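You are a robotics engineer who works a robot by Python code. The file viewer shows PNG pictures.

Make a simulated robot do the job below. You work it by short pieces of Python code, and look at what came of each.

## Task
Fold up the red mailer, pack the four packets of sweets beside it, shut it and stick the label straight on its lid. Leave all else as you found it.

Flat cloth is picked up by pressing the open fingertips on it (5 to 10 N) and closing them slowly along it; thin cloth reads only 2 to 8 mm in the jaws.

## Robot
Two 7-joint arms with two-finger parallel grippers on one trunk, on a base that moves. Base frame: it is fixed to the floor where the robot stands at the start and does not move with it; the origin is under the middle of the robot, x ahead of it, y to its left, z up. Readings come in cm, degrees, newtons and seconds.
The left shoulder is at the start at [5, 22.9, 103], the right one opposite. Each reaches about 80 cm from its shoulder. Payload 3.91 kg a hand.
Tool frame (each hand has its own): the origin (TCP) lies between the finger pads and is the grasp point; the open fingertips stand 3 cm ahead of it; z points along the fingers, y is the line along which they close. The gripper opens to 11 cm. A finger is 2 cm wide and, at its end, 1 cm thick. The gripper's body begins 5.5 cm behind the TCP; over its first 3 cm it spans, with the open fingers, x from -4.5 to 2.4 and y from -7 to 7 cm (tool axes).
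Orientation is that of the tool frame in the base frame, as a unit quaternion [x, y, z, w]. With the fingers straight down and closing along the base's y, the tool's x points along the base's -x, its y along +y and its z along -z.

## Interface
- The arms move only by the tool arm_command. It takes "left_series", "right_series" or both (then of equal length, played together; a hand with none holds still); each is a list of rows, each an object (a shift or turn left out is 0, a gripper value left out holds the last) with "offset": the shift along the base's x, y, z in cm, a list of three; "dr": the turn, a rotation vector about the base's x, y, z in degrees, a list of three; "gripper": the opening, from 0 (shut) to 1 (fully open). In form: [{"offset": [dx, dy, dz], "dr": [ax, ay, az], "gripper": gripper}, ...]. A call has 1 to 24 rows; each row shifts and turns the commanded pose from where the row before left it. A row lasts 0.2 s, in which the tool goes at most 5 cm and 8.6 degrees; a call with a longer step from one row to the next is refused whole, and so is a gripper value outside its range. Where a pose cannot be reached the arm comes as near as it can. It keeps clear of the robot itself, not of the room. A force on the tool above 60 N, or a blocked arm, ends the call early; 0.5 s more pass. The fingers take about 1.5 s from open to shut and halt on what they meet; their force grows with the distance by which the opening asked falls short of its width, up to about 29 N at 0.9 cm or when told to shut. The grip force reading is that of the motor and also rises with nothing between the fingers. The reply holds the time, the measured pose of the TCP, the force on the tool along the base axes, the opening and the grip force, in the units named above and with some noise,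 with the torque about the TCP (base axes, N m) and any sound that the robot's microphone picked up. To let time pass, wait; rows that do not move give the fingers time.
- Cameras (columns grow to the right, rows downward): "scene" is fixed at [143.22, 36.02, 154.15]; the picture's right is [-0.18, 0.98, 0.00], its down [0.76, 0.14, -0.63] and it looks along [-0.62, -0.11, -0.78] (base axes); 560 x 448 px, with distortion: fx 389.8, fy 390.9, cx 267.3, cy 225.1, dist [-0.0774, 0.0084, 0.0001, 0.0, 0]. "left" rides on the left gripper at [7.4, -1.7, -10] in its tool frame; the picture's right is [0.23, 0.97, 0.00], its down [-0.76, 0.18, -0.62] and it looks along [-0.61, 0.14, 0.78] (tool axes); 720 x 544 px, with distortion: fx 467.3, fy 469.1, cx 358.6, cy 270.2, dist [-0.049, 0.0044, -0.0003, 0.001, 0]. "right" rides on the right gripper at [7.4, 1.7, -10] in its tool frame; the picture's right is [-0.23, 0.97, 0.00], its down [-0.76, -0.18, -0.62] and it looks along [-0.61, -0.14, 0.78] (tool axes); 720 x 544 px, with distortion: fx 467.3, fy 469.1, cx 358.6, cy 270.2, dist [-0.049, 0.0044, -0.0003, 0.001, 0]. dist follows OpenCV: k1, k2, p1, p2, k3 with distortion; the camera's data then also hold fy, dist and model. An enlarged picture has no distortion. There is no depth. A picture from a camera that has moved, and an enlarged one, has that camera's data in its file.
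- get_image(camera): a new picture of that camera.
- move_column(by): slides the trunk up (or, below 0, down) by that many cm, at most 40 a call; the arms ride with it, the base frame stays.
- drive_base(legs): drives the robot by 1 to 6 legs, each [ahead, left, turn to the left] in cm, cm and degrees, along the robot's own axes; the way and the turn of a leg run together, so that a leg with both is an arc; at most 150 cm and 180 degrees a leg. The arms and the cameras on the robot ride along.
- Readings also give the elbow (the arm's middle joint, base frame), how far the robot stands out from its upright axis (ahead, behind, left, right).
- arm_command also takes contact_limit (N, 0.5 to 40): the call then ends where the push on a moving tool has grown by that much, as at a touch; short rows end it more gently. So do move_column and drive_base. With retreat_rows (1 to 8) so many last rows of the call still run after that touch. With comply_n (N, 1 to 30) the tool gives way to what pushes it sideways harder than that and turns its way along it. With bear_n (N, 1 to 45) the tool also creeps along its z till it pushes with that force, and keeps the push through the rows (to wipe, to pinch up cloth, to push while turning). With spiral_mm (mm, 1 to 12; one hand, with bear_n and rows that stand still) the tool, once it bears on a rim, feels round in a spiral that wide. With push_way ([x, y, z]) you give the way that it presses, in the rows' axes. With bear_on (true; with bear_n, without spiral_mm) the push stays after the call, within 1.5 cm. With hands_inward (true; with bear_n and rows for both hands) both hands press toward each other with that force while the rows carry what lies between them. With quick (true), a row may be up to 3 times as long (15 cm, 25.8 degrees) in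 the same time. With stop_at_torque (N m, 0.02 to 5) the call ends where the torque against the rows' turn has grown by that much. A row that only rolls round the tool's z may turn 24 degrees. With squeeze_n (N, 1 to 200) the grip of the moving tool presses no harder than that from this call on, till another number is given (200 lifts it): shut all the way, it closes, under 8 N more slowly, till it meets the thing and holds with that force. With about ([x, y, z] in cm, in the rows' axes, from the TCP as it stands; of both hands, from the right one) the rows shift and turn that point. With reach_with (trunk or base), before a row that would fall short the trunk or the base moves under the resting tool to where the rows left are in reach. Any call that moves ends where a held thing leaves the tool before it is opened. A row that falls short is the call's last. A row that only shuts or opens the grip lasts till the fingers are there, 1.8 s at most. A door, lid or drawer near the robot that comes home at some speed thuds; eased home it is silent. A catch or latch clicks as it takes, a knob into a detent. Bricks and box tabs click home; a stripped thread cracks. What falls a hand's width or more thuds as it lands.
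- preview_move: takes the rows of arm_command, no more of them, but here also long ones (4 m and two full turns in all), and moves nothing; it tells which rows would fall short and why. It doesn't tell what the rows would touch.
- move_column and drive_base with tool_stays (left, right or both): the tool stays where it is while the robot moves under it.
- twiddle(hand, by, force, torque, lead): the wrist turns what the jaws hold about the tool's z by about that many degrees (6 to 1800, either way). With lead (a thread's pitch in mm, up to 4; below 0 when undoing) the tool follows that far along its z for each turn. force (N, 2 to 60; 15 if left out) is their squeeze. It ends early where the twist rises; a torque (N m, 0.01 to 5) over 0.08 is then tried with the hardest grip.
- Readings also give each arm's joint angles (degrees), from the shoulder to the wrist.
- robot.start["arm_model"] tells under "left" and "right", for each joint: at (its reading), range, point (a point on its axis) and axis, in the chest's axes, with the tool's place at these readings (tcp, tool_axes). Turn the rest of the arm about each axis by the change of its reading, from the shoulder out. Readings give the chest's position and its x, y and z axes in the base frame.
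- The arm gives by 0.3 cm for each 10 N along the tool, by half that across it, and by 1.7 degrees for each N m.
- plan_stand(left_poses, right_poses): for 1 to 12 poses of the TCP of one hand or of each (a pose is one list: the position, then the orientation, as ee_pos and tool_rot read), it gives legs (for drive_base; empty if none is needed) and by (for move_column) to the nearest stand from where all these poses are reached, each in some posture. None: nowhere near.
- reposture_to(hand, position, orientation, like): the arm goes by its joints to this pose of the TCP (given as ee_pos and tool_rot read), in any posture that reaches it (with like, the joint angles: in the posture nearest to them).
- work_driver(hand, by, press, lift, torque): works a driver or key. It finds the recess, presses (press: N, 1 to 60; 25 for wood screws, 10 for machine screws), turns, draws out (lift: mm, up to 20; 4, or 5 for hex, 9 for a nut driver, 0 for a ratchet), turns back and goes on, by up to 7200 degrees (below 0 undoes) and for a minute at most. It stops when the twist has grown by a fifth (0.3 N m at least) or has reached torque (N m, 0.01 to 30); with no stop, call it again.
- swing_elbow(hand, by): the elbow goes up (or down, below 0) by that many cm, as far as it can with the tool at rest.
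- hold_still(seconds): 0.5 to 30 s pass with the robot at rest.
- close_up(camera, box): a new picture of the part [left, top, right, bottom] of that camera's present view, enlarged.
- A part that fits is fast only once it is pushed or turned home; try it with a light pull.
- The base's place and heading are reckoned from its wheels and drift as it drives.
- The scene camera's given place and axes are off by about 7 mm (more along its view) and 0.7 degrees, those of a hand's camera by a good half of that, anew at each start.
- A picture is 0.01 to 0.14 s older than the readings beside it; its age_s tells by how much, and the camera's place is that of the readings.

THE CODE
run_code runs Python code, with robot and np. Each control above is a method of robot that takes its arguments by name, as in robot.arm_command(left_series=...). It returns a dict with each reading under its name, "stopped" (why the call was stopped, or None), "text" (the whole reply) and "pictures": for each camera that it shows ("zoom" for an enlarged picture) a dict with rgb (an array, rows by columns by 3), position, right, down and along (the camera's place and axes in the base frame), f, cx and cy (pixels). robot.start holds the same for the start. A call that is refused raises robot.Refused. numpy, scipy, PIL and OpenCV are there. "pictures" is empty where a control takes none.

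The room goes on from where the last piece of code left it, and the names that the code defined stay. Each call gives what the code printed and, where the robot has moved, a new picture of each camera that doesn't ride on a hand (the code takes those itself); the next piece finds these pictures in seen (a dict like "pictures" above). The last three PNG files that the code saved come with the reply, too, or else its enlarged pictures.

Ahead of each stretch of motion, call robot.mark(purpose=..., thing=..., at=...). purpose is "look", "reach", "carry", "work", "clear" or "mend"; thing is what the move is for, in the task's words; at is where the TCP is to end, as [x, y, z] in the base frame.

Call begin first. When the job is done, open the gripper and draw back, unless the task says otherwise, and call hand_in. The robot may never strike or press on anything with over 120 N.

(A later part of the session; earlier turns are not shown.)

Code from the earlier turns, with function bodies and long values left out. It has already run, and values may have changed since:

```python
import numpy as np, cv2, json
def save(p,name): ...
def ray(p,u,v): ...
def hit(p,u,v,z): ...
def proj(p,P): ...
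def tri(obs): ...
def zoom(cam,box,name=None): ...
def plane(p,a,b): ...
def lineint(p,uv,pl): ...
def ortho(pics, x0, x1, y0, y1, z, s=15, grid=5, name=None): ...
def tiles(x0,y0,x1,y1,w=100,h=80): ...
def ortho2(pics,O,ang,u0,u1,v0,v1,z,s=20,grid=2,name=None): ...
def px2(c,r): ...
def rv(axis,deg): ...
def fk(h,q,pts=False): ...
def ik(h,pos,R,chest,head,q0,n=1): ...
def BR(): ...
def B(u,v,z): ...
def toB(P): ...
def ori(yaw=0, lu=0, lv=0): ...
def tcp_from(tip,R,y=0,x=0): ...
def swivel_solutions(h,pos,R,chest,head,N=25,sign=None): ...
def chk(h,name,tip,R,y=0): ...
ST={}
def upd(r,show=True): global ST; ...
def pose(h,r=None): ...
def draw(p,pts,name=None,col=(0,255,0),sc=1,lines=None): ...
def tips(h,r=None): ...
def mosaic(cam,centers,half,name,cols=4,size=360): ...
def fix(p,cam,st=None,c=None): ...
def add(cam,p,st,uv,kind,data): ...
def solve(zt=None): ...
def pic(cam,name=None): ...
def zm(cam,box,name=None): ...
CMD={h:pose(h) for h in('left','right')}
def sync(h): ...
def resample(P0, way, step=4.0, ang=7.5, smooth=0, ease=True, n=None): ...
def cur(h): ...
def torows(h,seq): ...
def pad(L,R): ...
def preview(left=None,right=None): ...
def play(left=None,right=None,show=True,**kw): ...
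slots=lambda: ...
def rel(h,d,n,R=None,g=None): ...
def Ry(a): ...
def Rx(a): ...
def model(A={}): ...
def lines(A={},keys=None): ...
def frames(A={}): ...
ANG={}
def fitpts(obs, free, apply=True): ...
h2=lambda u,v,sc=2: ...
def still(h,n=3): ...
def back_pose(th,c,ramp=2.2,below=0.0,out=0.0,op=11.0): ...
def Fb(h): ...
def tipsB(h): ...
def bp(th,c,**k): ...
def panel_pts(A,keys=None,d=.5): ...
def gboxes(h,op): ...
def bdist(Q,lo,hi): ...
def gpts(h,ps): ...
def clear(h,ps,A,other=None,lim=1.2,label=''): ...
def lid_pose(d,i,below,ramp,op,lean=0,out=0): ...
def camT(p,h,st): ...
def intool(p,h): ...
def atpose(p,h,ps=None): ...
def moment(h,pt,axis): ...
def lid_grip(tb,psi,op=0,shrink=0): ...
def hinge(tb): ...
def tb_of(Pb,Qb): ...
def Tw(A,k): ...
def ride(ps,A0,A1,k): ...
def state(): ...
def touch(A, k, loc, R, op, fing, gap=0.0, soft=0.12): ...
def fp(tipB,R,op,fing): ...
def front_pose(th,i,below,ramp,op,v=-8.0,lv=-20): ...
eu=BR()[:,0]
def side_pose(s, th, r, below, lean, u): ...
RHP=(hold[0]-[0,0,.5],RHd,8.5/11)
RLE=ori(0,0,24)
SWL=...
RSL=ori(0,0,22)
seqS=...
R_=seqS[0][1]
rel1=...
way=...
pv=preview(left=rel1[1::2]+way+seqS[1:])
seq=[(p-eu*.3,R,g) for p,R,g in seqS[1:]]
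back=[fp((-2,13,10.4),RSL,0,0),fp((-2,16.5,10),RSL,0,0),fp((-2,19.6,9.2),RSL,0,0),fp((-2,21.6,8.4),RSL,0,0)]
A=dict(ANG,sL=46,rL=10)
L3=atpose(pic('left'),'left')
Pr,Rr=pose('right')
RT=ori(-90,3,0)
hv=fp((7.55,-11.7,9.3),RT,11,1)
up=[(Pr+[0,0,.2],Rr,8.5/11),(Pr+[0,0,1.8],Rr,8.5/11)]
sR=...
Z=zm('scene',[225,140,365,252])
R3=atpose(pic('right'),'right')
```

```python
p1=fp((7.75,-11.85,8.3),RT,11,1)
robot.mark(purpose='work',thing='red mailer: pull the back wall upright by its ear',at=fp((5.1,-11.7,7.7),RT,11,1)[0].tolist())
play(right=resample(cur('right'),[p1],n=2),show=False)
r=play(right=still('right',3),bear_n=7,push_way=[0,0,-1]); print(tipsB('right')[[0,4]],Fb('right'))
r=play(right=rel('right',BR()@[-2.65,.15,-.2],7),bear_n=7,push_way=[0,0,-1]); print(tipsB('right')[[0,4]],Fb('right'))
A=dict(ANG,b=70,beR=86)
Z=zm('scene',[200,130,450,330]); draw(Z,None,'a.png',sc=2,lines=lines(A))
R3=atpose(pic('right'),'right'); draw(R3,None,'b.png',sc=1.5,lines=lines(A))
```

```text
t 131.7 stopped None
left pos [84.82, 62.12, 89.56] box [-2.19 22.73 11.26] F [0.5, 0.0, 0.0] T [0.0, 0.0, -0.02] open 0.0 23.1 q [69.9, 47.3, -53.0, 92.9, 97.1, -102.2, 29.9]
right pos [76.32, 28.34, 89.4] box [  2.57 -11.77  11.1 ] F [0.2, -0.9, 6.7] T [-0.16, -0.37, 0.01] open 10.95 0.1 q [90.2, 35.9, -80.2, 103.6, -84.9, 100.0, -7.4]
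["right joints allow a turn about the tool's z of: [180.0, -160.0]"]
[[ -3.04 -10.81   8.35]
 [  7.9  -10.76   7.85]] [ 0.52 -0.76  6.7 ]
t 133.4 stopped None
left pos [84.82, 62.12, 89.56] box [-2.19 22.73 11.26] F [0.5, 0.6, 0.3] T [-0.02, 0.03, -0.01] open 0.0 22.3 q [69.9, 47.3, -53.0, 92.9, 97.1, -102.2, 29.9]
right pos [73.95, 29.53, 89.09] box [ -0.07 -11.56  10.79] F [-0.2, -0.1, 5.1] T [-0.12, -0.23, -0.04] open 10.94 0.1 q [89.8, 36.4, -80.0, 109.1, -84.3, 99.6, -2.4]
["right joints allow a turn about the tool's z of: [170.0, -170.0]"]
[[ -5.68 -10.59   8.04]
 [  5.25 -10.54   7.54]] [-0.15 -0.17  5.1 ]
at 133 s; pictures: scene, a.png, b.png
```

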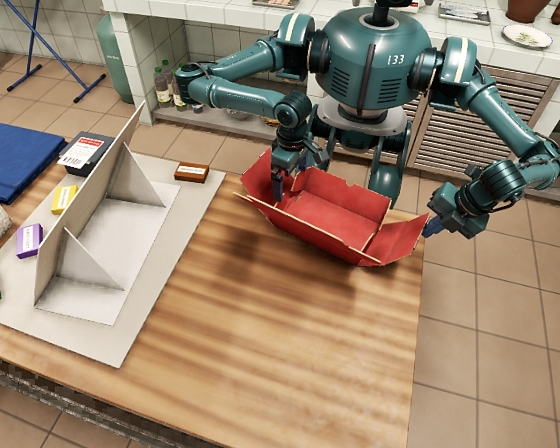

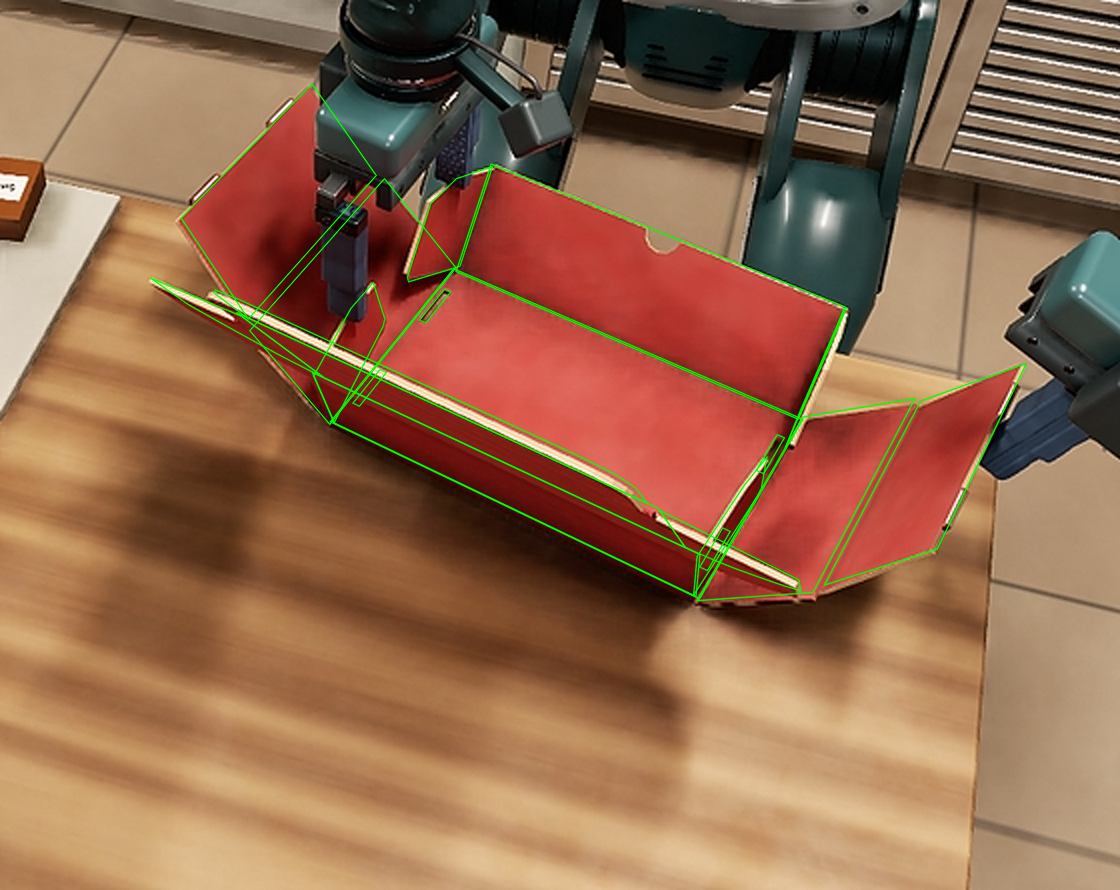

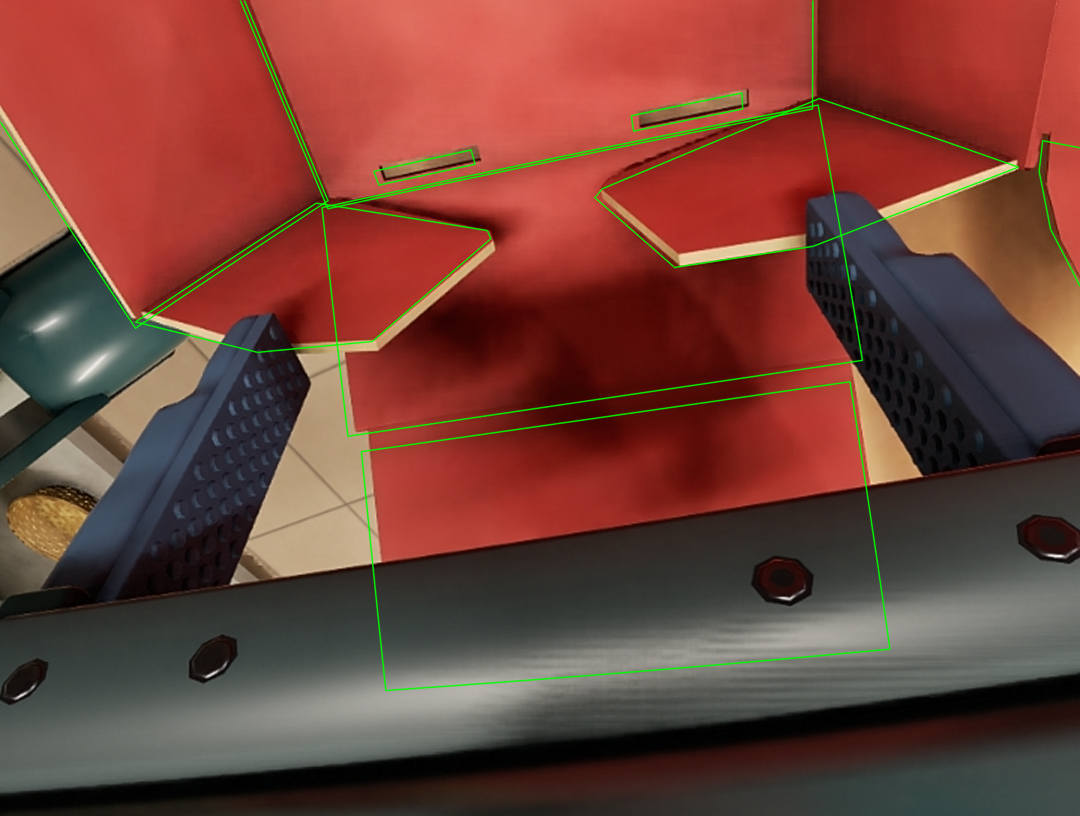

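```python
def corner(th): t=np.radians(th); return 7.34+6.67*np.cos(t)-4.53*np.sin(t), 6.67*np.sin(t)+4.53*np.cos(t)-.1
def h6(tb,tf,v,dn,ex):
    ub,zb=corner(tb); uf,zf=corner(tf)
    a=np.array([ub-.13,v,zb-.18-ex]); b=np.array([-uf+dn,v,zf-.2-ex]); op=min(10.98,np.linalg.norm(a-b))
    R=ori(-90,np.degrees(np.arctan2(b[2]-a[2],a[0]-b[0])),0)
    return fp(a,R,op,1)
seq=[h6(*a) for a in[(71.5,60.5,-11.55,.75,0),(73,60.5,-11.52,.6,.05),(74.5,63,-11.5,.55,.08),(76,66,-11.45,.5,.1),(78,70,-11.4,.45,.1),(80,74,-11.35,.4,.1),(82,78,-11.3,.35,.08),(84,82,-11.25,.3,.05),(86,86,-11.2,.3,0)]]
for ps in seq: print(toB(ps[0]+ps[1]@[0,ps[2]*5.5,3]),toB(ps[0]+ps[1]@[0,-ps[2]*5.5,3]),round(ps[2]*11,2))
robot.mark(purpose='work',thing='red mailer: press both end walls upright by their right ears',at=seq[-1][0].tolist())
r=play(right=seq+[seq[-1]]*2); print(tipsB('right')[[0,4]],Fb('right'))
A=dict(ANG,b=86,f=86,beR=90,feR=90,beL=88,feL=88)
Z=zm('scene',[200,130,450,330]); draw(Z,None,'a.png',sc=2,lines=lines(A))
R3=atpose(pic('right'),'right'); draw(R3,None,'b.png',sc=1.5,lines=lines(A))
L3=atpose(pic('left'),'left'); draw(L3,None,'c.png',lines=lines(A))
```

```text
[  5.03 -11.55   7.48] [ -5.93 -11.55   7.74] 10.97
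[  4.83 -11.52   7.37] [ -6.08 -11.52   7.69] 10.91
[  4.63 -11.5    7.28] [ -5.78 -11.5    7.62] 10.41
[  4.43 -11.45   7.19] [ -5.41 -11.45   7.54] 9.85
[  4.17 -11.4    7.09] [ -4.91 -11.4    7.42] 9.09
[  3.91 -11.35   6.98] [ -4.42 -11.35   7.26] 8.34
[  3.65 -11.3    6.88] [ -3.95 -11.3    7.09] 7.6
[  3.4  -11.25   6.78] [ -3.48 -11.25   6.89] 6.89
[  3.16 -11.2    6.69] [ -2.99 -11.2    6.67] 6.14
t 135.7 stopped None
left pos [84.8, 62.12, 89.56] box [-2.21 22.72 11.26] F [-0.2, -0.1, 0.4] T [0.01, -0.01, 0.01] open 0.0 22.9 q [69.8, 47.3, -53.0, 92.9, 97.1, -102.2, 29.9]
right pos [74.13, 29.74, 88.35] box [  0.01 -11.3   10.05] F [-0.4, -2.0, 10.9] T [0.02, 0.09, 0.06] open 6.05 0.0 q [89.1, 36.2, -80.8, 110.0, -87.0, 98.4, -1.3]
["right joints allow a turn about the tool's z of: [170.0, -170.0]"]
  err right [-0.06 -0.1   0.37] [ 0.1  0.8 -0.1]
[[ -3.04 -10.28   7.08]
 [  3.01 -10.29   7.02]] [ 0.38 -2.   10.9 ]
at 136 s; pictures: scene, a.png, b.png, c.png
```

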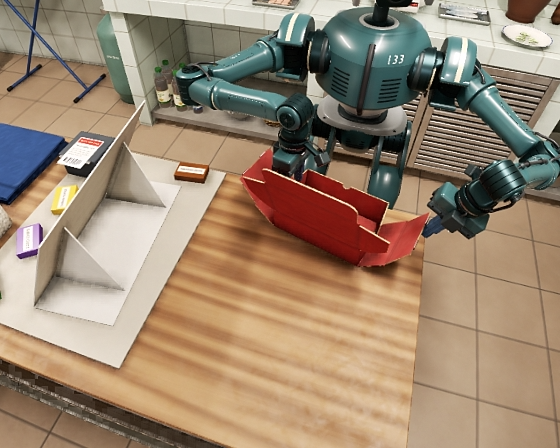

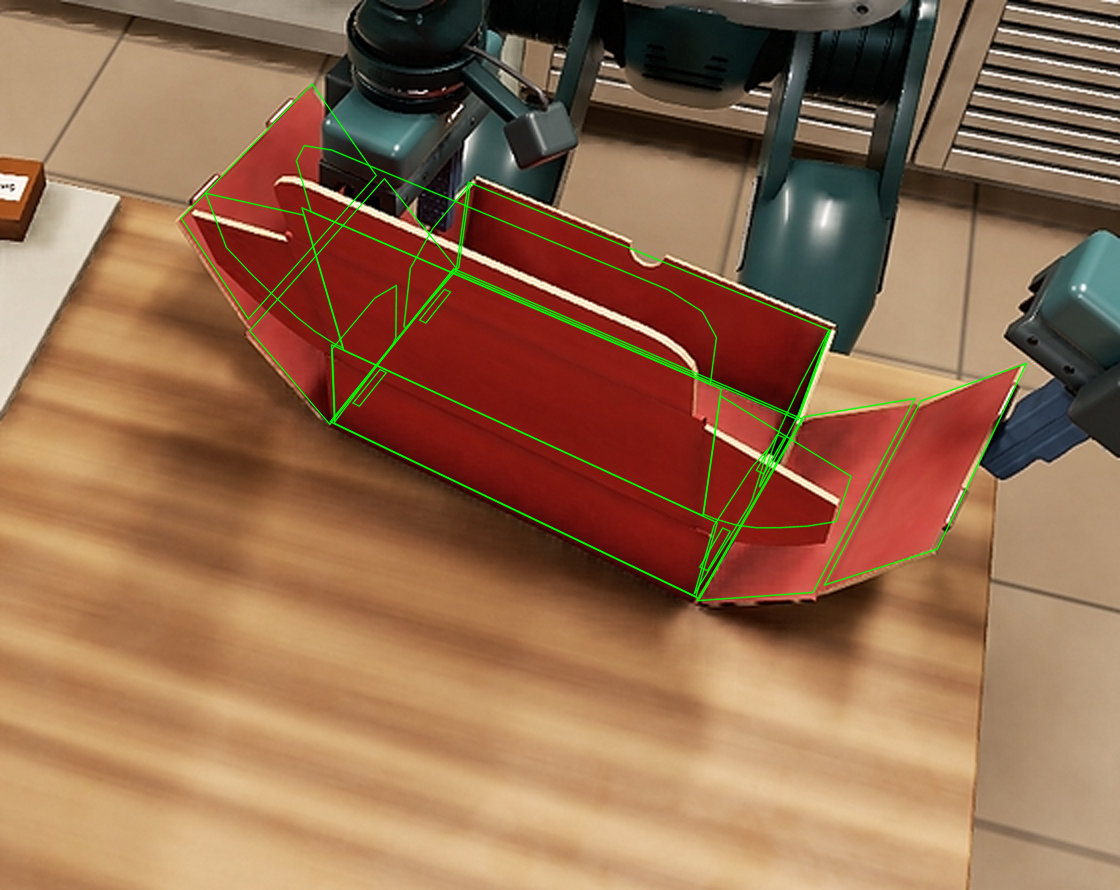

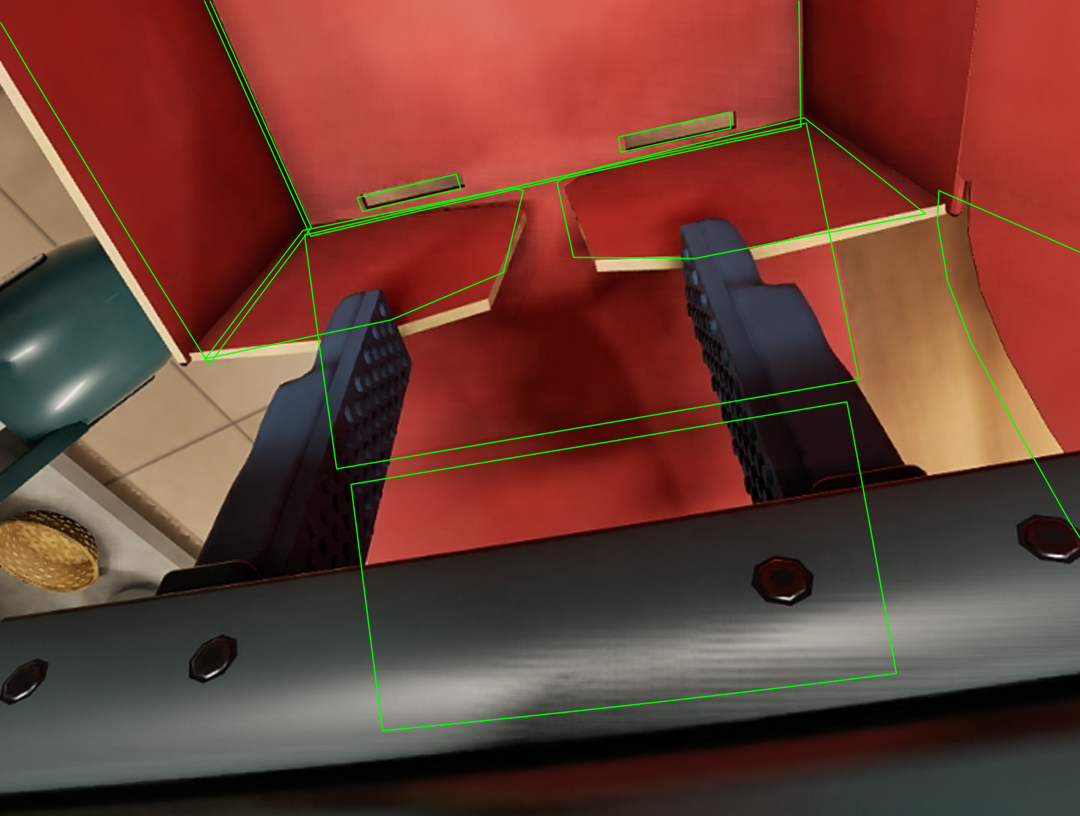

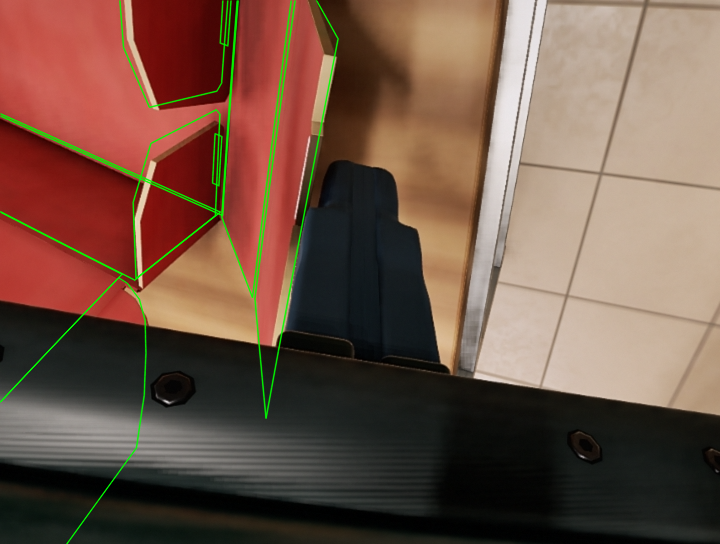

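```python
p,R=CMD['right']
seq=[(p-[0,0,.17*k],R,(6.14-.3*k)/11) for k in(1,2,3)]
r=play(right=seq+[seq[-1]]*2); print(tipsB('right')[[0,4]],Fb('right'))
A=dict(ANG,b=87,f=87,beR=89,feR=89,beL=87,feL=87)
R3=atpose(pic('right'),'right'); draw(R3,None,'b.png',sc=1.5,lines=lines(A))
L3=atpose(pic('left'),'left'); draw(L3,None,'c.png',sc=1.5,lines=lines(A))
```

```text
t 136.8 stopped None
left pos [84.77, 62.17, 89.38] box [-2.26 22.76 11.08] F [-0.1, 0.7, -0.4] T [-0.01, 0.03, -0.01] open 0.0 22.8 q [69.8, 47.3, -53.0, 92.9, 97.1, -102.2, 29.9]
right pos [74.25, 29.66, 88.01] box [  0.16 -11.32   9.71] F [1.5, -3.3, 17.1] T [-0.02, 0.16, 0.06] open 5.14 0.0 q [88.9, 36.3, -80.9, 110.2, -87.6, 98.0, -1.3]
["right joints allow a turn about the tool's z of: [170.0, -170.0]"]
  err right [ 0.08 -0.12  0.54] [ 0.3  0.6 -0.2]
[[ -2.43 -10.3    6.73]
 [  2.71 -10.32   6.7 ]] [ 2.63 -2.5  17.1 ]
at 137 s; pictures: scene, b.png, c.png
```

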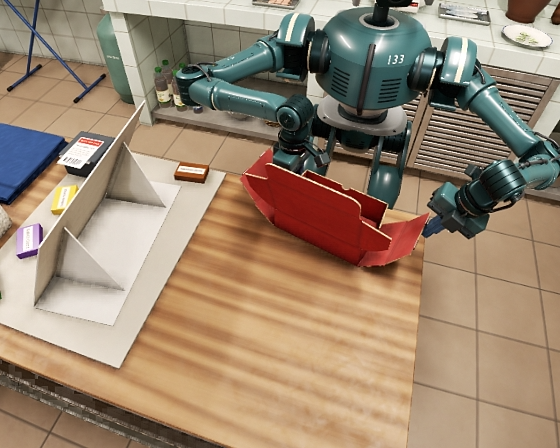

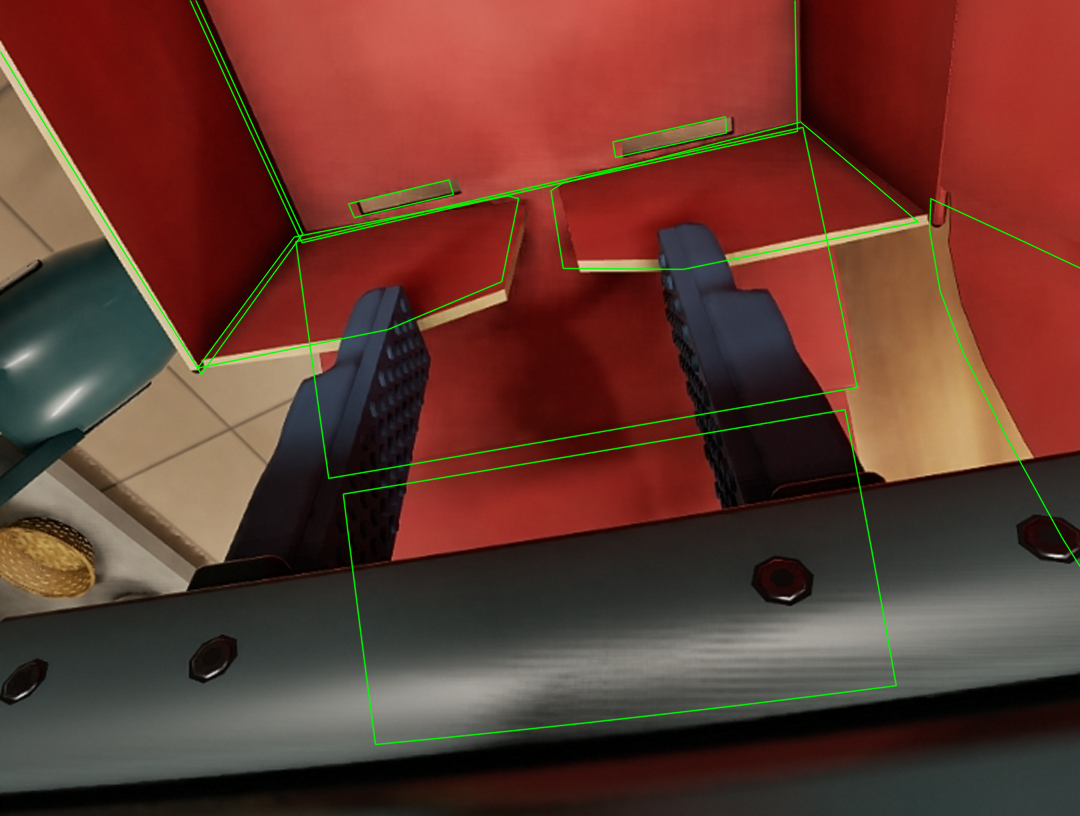

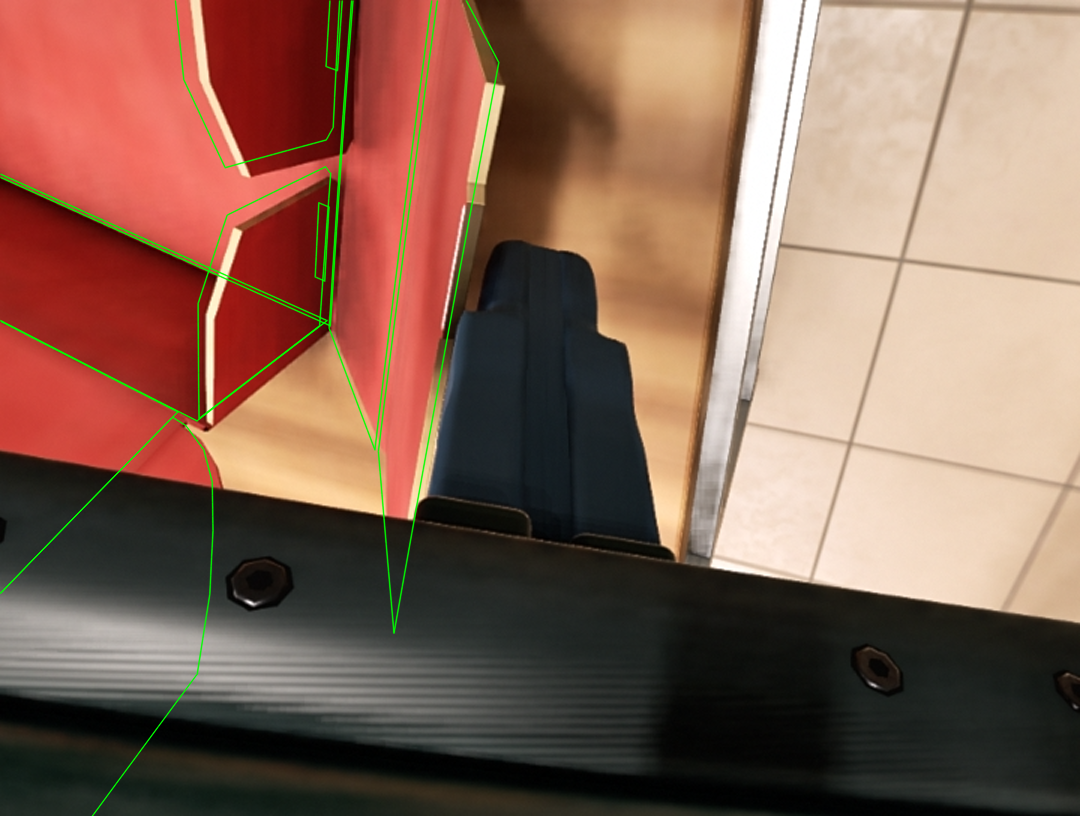

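```python
ANG.update(b=86.5,f=86.5,beR=89,feR=89,beL=86,feL=86)
RHP=(pose('right')[0],pose('right')[1],5.14/11)
def roll_seq(s,u0=0,fing=None):
    n='L' if s>0 else 'R'; out=[];As=[]
    for c1,rl,rho,lean,op in [(50,14,4.2,22,0),(60,17,4.9,22,0),(70,20,5.4,22,0),(80,24,5.7,22,0),(89,30,5.8,21,1),(90,44,5.6,18,3.5),(90,58,5.4,15,6),(90,72,5.3,11,7.8),(90,86,5.2,8,8.3),(90,100,5.3,5,8),(90,114,5.5,3,7.4),(90,128,5.7,1,6.2),(90,141,5.9,0,4.9),(90,152,6,0,3.7),(90,162,6.1,0,2.5),(90,170,6.1,0,1.6)]:
        A=dict(ANG); A['s'+n]=c1; A['r'+n]=rl
        if c1>80: A['fe'+n]=A['be'+n]=90
        R=ori(0,0,s*lean); out.append(touch(A,'i'+n,(u0,s*(19.27+rho)),R,op,-s)); As.append(A)
    return out,As
seqRL,AL=roll_seq(1)
for i,ps in enumerate(seqRL[:3]): seqRL[i]=(ps[0]-eu*(1.6-.55*i),ps[1],ps[2])
for ps,A in zip(seqRL,AL): clear('left',ps,A,RHP,lim=.7,label='%d %d '%(A['sL'],A['rL'])+str(toB(ps[0]+ps[1]@[0,-ps[2]*5.5,3]))+str(toB(ps[0]+ps[1]@[0,ps[2]*5.5,3])))
pv=preview(left=seqRL)
```

```text
50 14 [-1.6  19.27  9.25][-1.6  19.27  9.25] zmin 8.9 f-/iL 0.01; F-/iL -0.06
60 17 [-1.05 17.42 11.06][-1.05 17.42 11.06] zmin 10.7 f-/iL 0.22
70 20 [-0.5  15.07 12.29][-0.5  15.07 12.29] zmin 11.9 f-/iL 0.29
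80 24 [-0.   12.36 12.8 ][-0.   12.36 12.8 ] zmin 12.4 f-/iL 0.24
89 30 [-0.    9.67 12.49][-0.   10.6  12.13] zmin 11.8 f-/iL 0.21
90 44 [ 0.    8.37 11.52][ 0.   11.7  10.43] zmin 10.1 f-/iL 0.30
90 58 [-0.    7.54 10.42][-0.   13.34  8.87] zmin 8.6 f-/iL 0.34
90 72 [0.   6.83 9.27][ 0.   14.49  7.79] zmin 7.6 f-/iL 0.31
90 86 [-0.    6.29  8.03][-0.   14.51  6.88] zmin 6.7 f-/iL 0.29
90 100 [0.   5.94 6.74][ 0.   13.91  6.05] zmin 6.0 f-/iL 0.27
90 114 [0.   5.98 5.35][-0.   13.37  4.97] zmin 4.9 f-/iL 0.38
90 128 [-0.    6.42  4.  ][ 0.   12.62  3.89] zmin 3.9 f-/iL 0.34
90 141 [-0.    7.15  2.83][ 0.   12.05  2.83] zmin 2.8 f+/sL 0.65; f-/iL 0.27; F+/sL 0.65
90 152 [-0.    8.01  2.04][-0.   11.71  2.04] zmin 2.0 f+/feL 0.54; f+/beL 0.54; f+/sL 0.31; f-/iL 0.29; F+/feL 0.54; F+/beL 0.54; F+/sL 0.31; F+/iL 0.65
90 162 [-0.    8.92  1.47][-0.   11.42  1.47] zmin 1.5 f+/feL 0.25; f+/beL 0.25; f+/sL 0.02; f-/iL 0.32; F+/feL 0.25; F+/beL 0.25; F+/sL 0.02; F+/iL 0.36
90 170 [-0.    9.74  1.2 ][ 0.   11.34  1.2 ] zmin 1.2 f+/feL 0.17; f+/beL 0.17; f+/sL -0.06; f-/iL 0.30; F+/feL 0.17; F+/beL 0.17; F+/sL -0.06; F+/iL 0.27
preview: every row is in reach
at 137 s; pictures: scene
```

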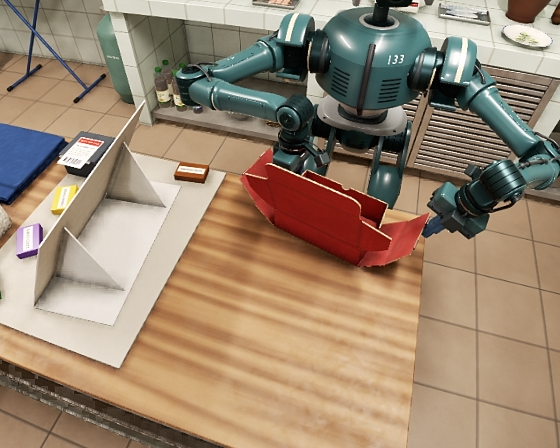

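```python
RLT=[(50,14,4.0,22,0),(60,18,4.5,22,0),(70,22,5.0,22,0),(80,27,5.3,22,0),(89,33,5.4,21,1),(90,46,5.3,18,3.8),(90,59,5.2,15,6.2),(90,72,5.1,11,7.8),(90,86,5.1,8,8.3),(90,100,5.2,5,8),(90,114,5.4,3,7.5),(90,128,5.6,1,6.6),(90,141,5.8,0,5.3),(90,152,5.9,0,4.1),(90,162,6,0,2.95),(90,170,6,0,2.0)]
def roll_seq(s,u0=0,T=RLT):
    n='L' if s>0 else 'R'; out=[];As=[]
    for c1,rl,rho,lean,op in T:
        A=dict(ANG); A['s'+n]=c1; A['r'+n]=rl
        if c1>80: A['fe'+n]=A['be'+n]=90
        R=ori(0,0,s*lean); out.append(touch(A,'i'+n,(u0,s*(19.27+rho)),R,op,-s)); As.append(A)
    return out,As
seqRL,AL=roll_seq(1)
for i,ps in enumerate(seqRL[:3]): seqRL[i]=(ps[0]-eu*(1.6-.55*i),ps[1],ps[2])
robot.mark(purpose='work',thing='red mailer: roll the left side wall over the ears',at=B(0,11.2,4.2).tolist())
r=play(left=seqRL[:9]); print(Fb('left'),Fb('right'))
Z=zm('scene',[280,150,440,278]); draw(Z,None,'a.png',sc=2,lines=lines(AL[8]))
L3=atpose(pic('left'),'left'); draw(L3,None,'c.png',sc=1.5,lines=lines(AL[8]))
```

```text
t 139.0 stopped None
left pos [82.31, 50.34, 88.69] box [-0.11 10.87 10.39] F [-0.9, 2.2, 0.6] T [-0.03, 0.06, -0.07] open 8.26 0.1 q [78.9, 30.4, -67.2, 96.0, 87.7, -101.9, 49.1]
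right pos [74.28, 29.71, 88.01] box [  0.16 -11.27   9.71] F [1.9, -1.4, 15.7] T [0.04, 0.07, 0.01] open 5.14 0.0 q [88.5, 36.3, -81.2, 110.3, -88.1, 97.5, -1.2]
["left joints allow a turn about the tool's z of: [220.0, -120.0]"]
  err left [-0.11 -0.05 -0.03] [-0.1  0.3 -0.3]
[-1.66  1.7   0.6 ] [ 2.29 -0.59 15.7 ]
at 139 s; pictures: scene, a.png, c.png
```

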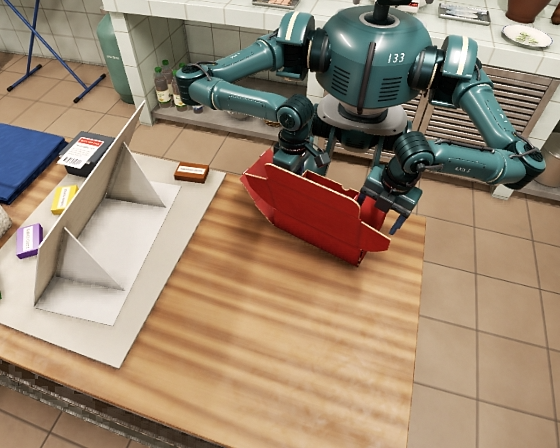

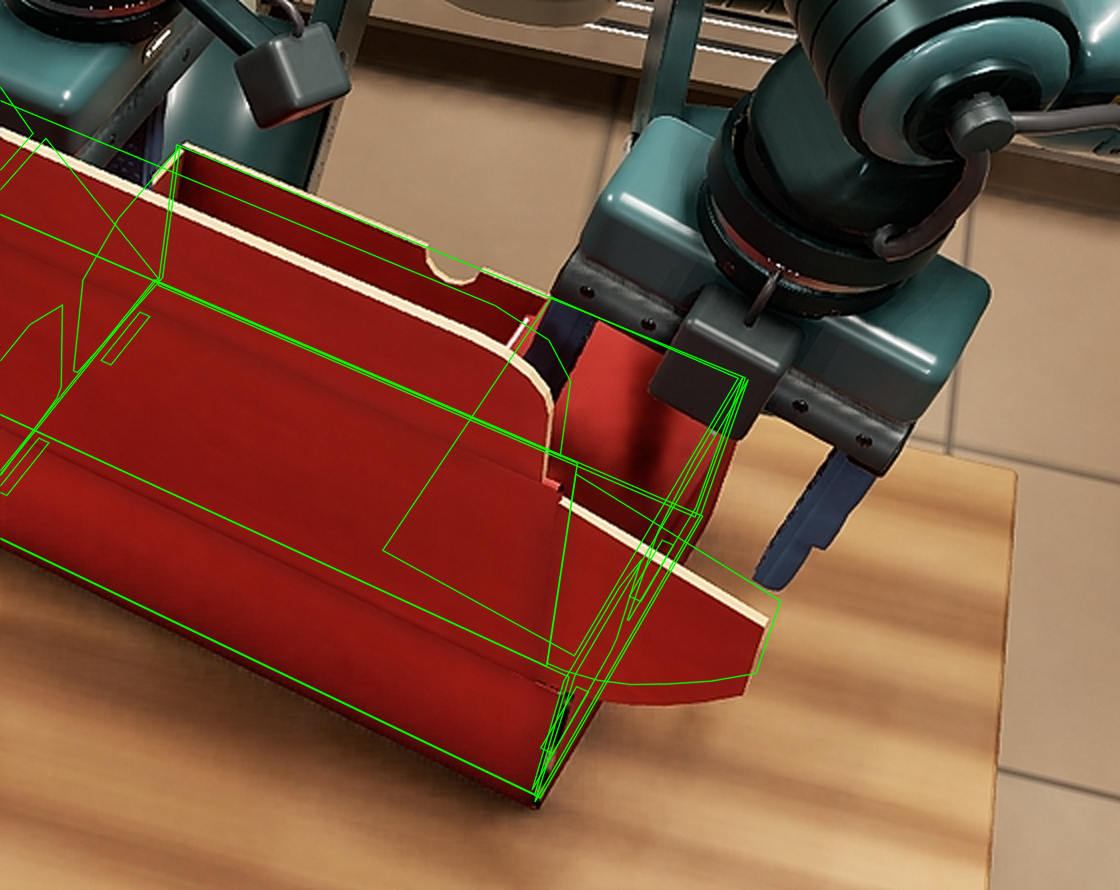

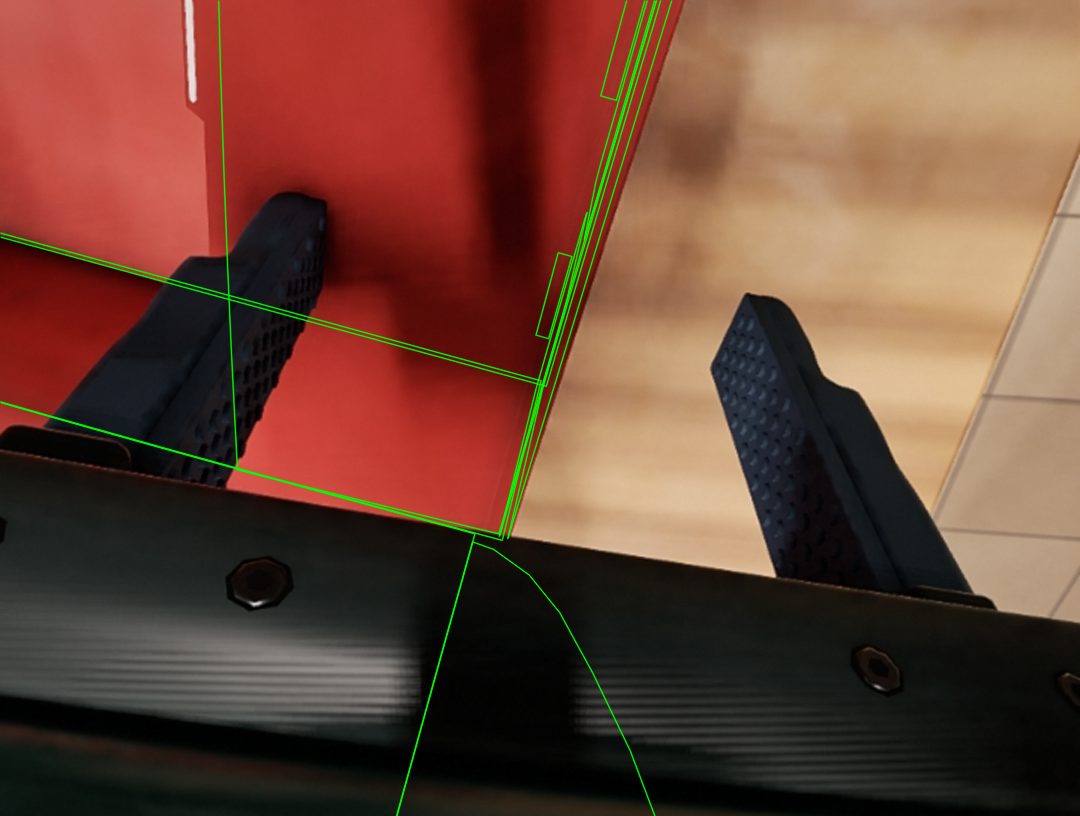

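```python
r=play(left=seqRL[9:]+[seqRL[-1]]); print(Fb('left'),Fb('right'),tipsB('left')[[0,4]])
L3=atpose(pic('left'),'left'); draw(L3,None,'c.png',sc=1.5,lines=lines(AL[-1]))
R3=atpose(pic('right'),'right'); save(R3,'b.png')
```

```text
t 140.7 stopped None
left pos [82.18, 50.0, 83.37] box [-0.11 10.51  5.07] F [-2.5, -0.9, 13.5] T [-0.17, 0.17, -0.07] open 2.38 12.2 q [75.9, 28.3, -73.4, 96.7, 79.1, -100.6, 50.8]
right pos [74.28, 29.69, 88.01] box [  0.17 -11.29   9.71] F [2.6, -0.9, 14.3] T [0.02, 0.01, -0.03] open 5.15 0.1 q [88.4, 36.3, -81.2, 110.3, -88.4, 97.4, -1.2]
["left joints allow a turn about the tool's z of: [220.0, -120.0]"]
  err left [-0.11 -0.25  0.77] [-0.4 -0.1 -0.4]
[-1.98 -1.77 13.5 ] [ 2.75  0.14 14.3 ] [[-1.11  9.3   2.08]
 [-1.09 11.68  2.06]]
at 141 s; pictures: scene, c.png, b.png
```

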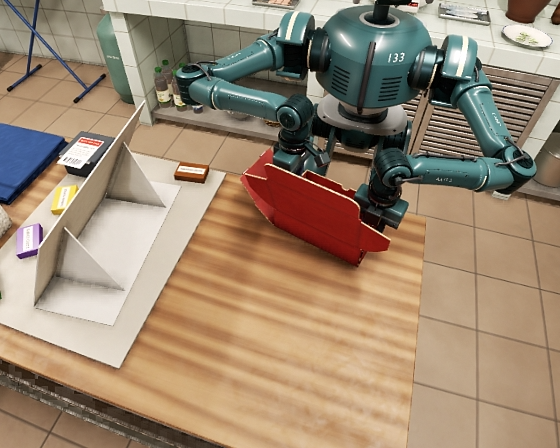

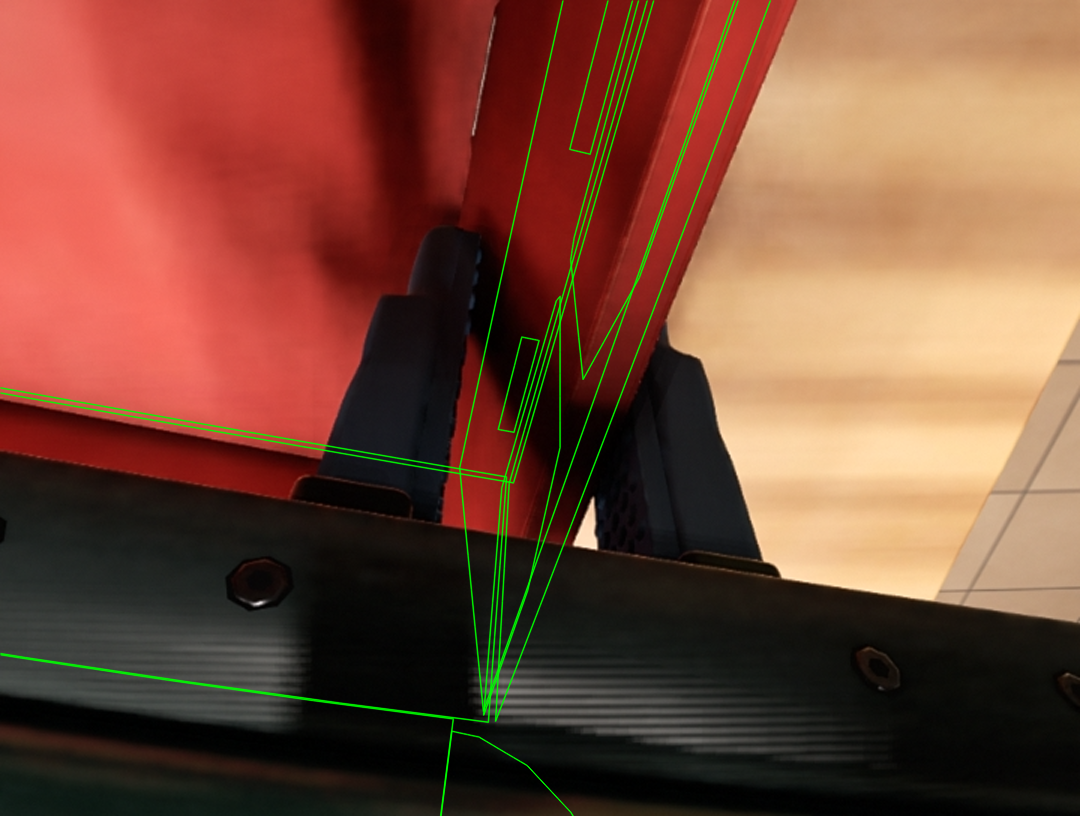

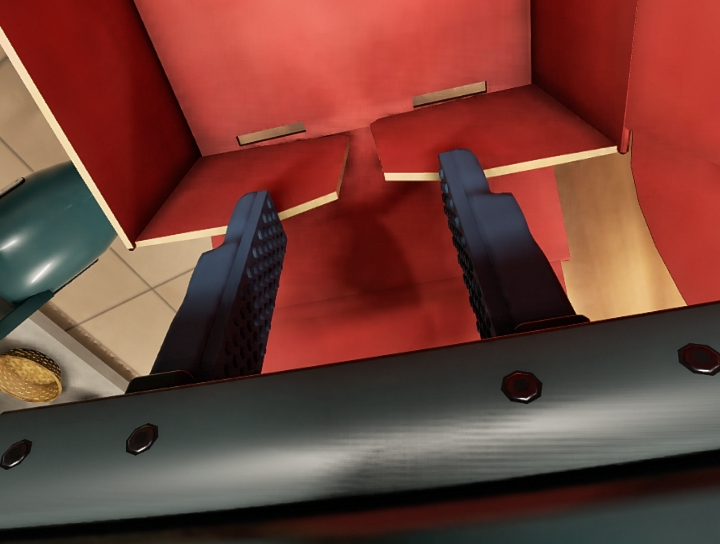

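```python
R_=ori(0,0,0)
seq=[(B(0,10.75,5.2),R_,2.0/11),(B(0,10.9,5.4),R_,1.4/11),(B(0,11.1,5.5),R_,.8/11),(B(0,11.2,5.5),R_,0),(B(0,11.2,5.5),R_,0),(B(0,11.2,5.5),R_,0)]
robot.mark(purpose='work',thing='red mailer: press the left inner wall out against the ears',at=seq[-1][0].tolist())
r=play(left=seq); print(Fb('left'),Fb('right'),tipsB('left')[[0,4]])
A=dict(ANG,sL=90,rL=180,feL=90,beL=90)
L3=atpose(pic('left'),'left'); save(L3,'c.png')
Za=zm('left',[300,0,540,180],'b.png')
```

```text
t 142.3 stopped None
left pos [82.33, 50.69, 83.8] box [-0.22 11.2   5.5 ] F [-0.3, 2.4, -0.2] T [0.03, -0.15, -0.06] open 0.86 28.9 q [76.6, 28.7, -73.2, 96.7, 79.3, -101.8, 50.5]
right pos [74.27, 29.68, 88.01] box [  0.17 -11.3    9.71] F [1.5, -1.2, 15.4] T [-0.03, 0.05, 0.0] open 5.13 0.0 q [88.5, 36.3, -81.2, 110.3, -88.2, 97.6, -1.2]
["left joints allow a turn about the tool's z of: [220.0, -120.0]"]
  err left [-0.22  0.    0.  ] [ 0.3  0.3 -0.3]
[-1.18  2.11 -0.2 ] [ 1.84 -0.55 15.4 ] [[-1.24 10.79  2.5 ]
 [-1.24 11.65  2.51]]
at 142 s; pictures: scene, c.png, b.png
```

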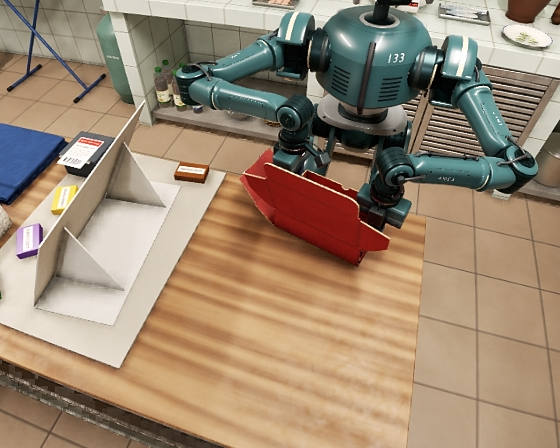

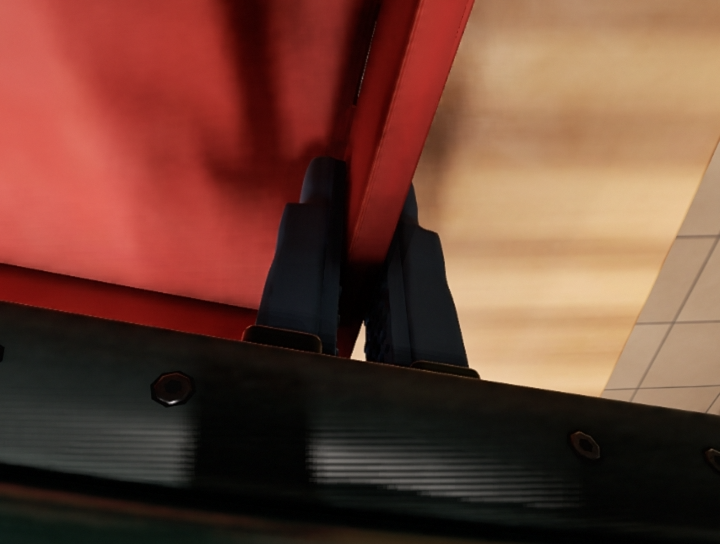

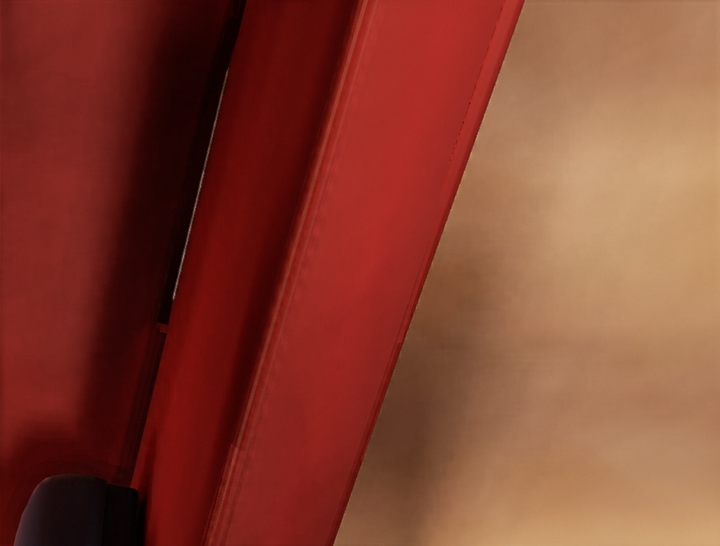

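```python
p,R=CMD['left']
robot.mark(purpose='work',thing='red mailer: press the left wall down into its slots',at=(p-[0,0,.5]).tolist())
r=play(left=[(p-[0,0,.25*k],R,0) for k in(1,2,3,4)]+[(p-[0,0,1.0],R,0)]*2); print(Fb('left'),Fb('right'),tipsB('left')[[0,4]]); print(list(r.keys()))
Za=zm('left',[300,0,540,180],'b.png')
```

```text
t 143.6 stopped None
left pos [82.37, 50.82, 83.58] box [-0.24 11.34  5.28] F [-2.3, 6.2, 15.2] T [0.13, 0.06, -0.1] open 0.86 28.5 q [76.3, 28.7, -73.2, 96.5, 79.1, -101.6, 50.2]
right pos [74.23, 29.79, 88.04] box [  0.09 -11.21   9.74] F [2.7, -0.9, 16.1] T [0.02, 0.07, 0.04] open 5.15 0.0 q [88.4, 36.3, -81.2, 110.2, -88.3, 97.4, -1.3]
["left joints allow a turn about the tool's z of: [220.0, -120.0]"]
  err left [-0.24  0.14  0.78] [ 0.3  0.3 -0.3]
[-4.45  4.89 15.2 ] [ 2.84  0.18 16.1 ] [[-1.25 10.93  2.28]
 [-1.25 11.79  2.29]]
['stopped', 'text', 'time_s', 'left_ee_pos', 'left_tool_rot', 'left_force', 'left_mean force', 'left_ft_torque', 'left_opening', 'left_finger_force', 'left_joint angles', 'left_elbow', 'right_ee_pos', 'right_tool_rot', 'right_force', 'right_mean force', 'right_ft_torque', 'right_opening', 'right_finger_force', 'right_joint angles', 'right_elbow', "left joints allow a turn about the tool's z of", 'trunk travel left (down, up)', 'robot x, y, heading', 'stands out', 'chest position', 'chest axes', 'pictures']
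at 144 s; pictures: scene, b.png
```

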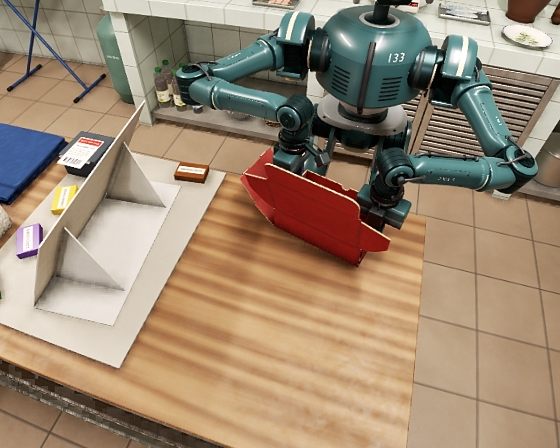

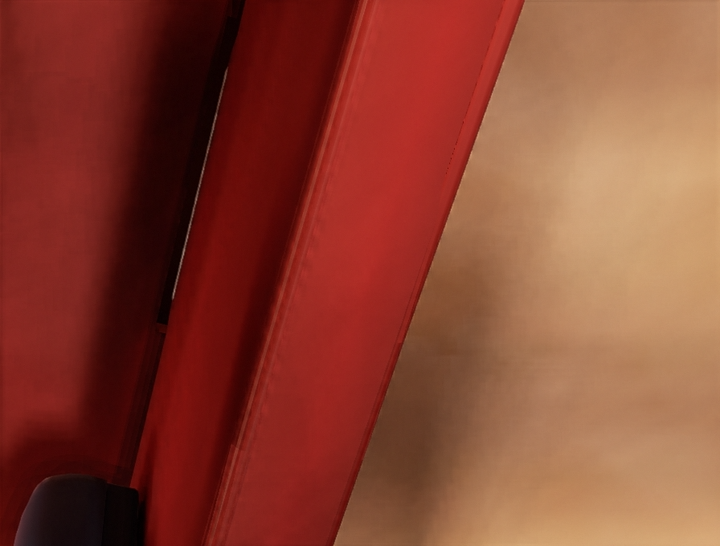

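```python
print(ST['text'])
print([k for k in ST.keys()])
print(RLT)
print(ANG)
pl=pic('left','l.png'); pr=pic('right','r.png'); ps=pic('scene','s.png')
```

```text
time_s: 143.6
left_ee_pos: [82.37, 50.82, 83.58]
left_tool_rot: [0.193, 0.981, 0.003, -0.002]
left_force: [-2.3, 6.2, 15.2]
left_mean force: [-1.67, 4.57, 14.78]
left_ft_torque: [0.13, 0.06, -0.1]
left_opening: 0.86
left_finger_force: 28.5
left_joint angles: [76.3, 28.7, -73.2, 96.5, 79.1, -101.6, 50.2]
left_elbow: [71.81, 78.01, 97.12]
right_ee_pos: [74.23, 29.79, 88.04]
right_tool_rot: [0.83, 0.557, 0.003, -0.002]
right_force: [2.7, -0.9, 16.1]
right_mean force: [3.32, -1.37, 14.9]
right_ft_torque: [0.02, 0.07, 0.04]
right_opening: 5.15
right_finger_force: 0.0
right_joint angles: [88.4, 36.3, -81.2, 110.2, -88.3, 97.4, -1.3]
right_elbow: [60.62, 3.33, 102.64]
left joints allow a turn about the tool's z of: [220.0, -120.0]
trunk travel left (down, up): [-25.0, 25.3]
robot x, y, heading: [34.92, 46.62, -7.3]
stands out: [51.3, 29.5, 42.8, 45.8]
chest position: [34.77, 46.55, 103.17]
chest axes: [[0.9916, -0.1293, 0.0021], [0.1293, 0.9916, -0.0003], [-0.002, 0.0006, 1.0]]
['stopped', 'text', 'time_s', 'left_ee_pos', 'left_tool_rot', 'left_force', 'left_mean force', 'left_ft_torque', 'left_opening', 'left_finger_force', 'left_joint angles', 'left_elbow', 'right_ee_pos', 'right_tool_rot', 'right_force', 'right_mean force', 'right_ft_torque', 'right_opening', 'right_finger_force', 'right_joint angles', 'right_elbow', "left joints allow a turn about the tool's z of", 'trunk travel left (down, up)', 'robot x, y, heading', 'stands out', 'chest position', 'chest axes', 'pictures']
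[(50, 14, 4.0, 22, 0), (60, 18, 4.5, 22, 0), (70, 22, 5.0, 22, 0), (80, 27, 5.3, 22, 0), (89, 33, 5.4, 21, 1), (90, 46, 5.3, 18, 3.8), (90, 59, 5.2, 15, 6.2), (90, 72, 5.1, 11, 7.8), (90, 86, 5.1, 8, 8.3), (90, 100, 5.2, 5, 8), (90, 114, 5.4, 3, 7.5), (90, 128, 5.6, 1, 6.6), (90, 141, 5.8, 0, 5.3), (90, 152, 5.9, 0, 4.1), (90, 162, 6, 0, 2.95), (90, 170, 6, 0, 2.0)]
{'b': 86.5, 'lid': -13, 'beR': 89, 'f': 86.5, 'feR': 89, 'sR': 42, 'rR': 8, 'beL': 86, 'feL': 86, 'sL': 43, 'rL': 12}
at 144 s; pictures: l.png, r.png, s.png
```

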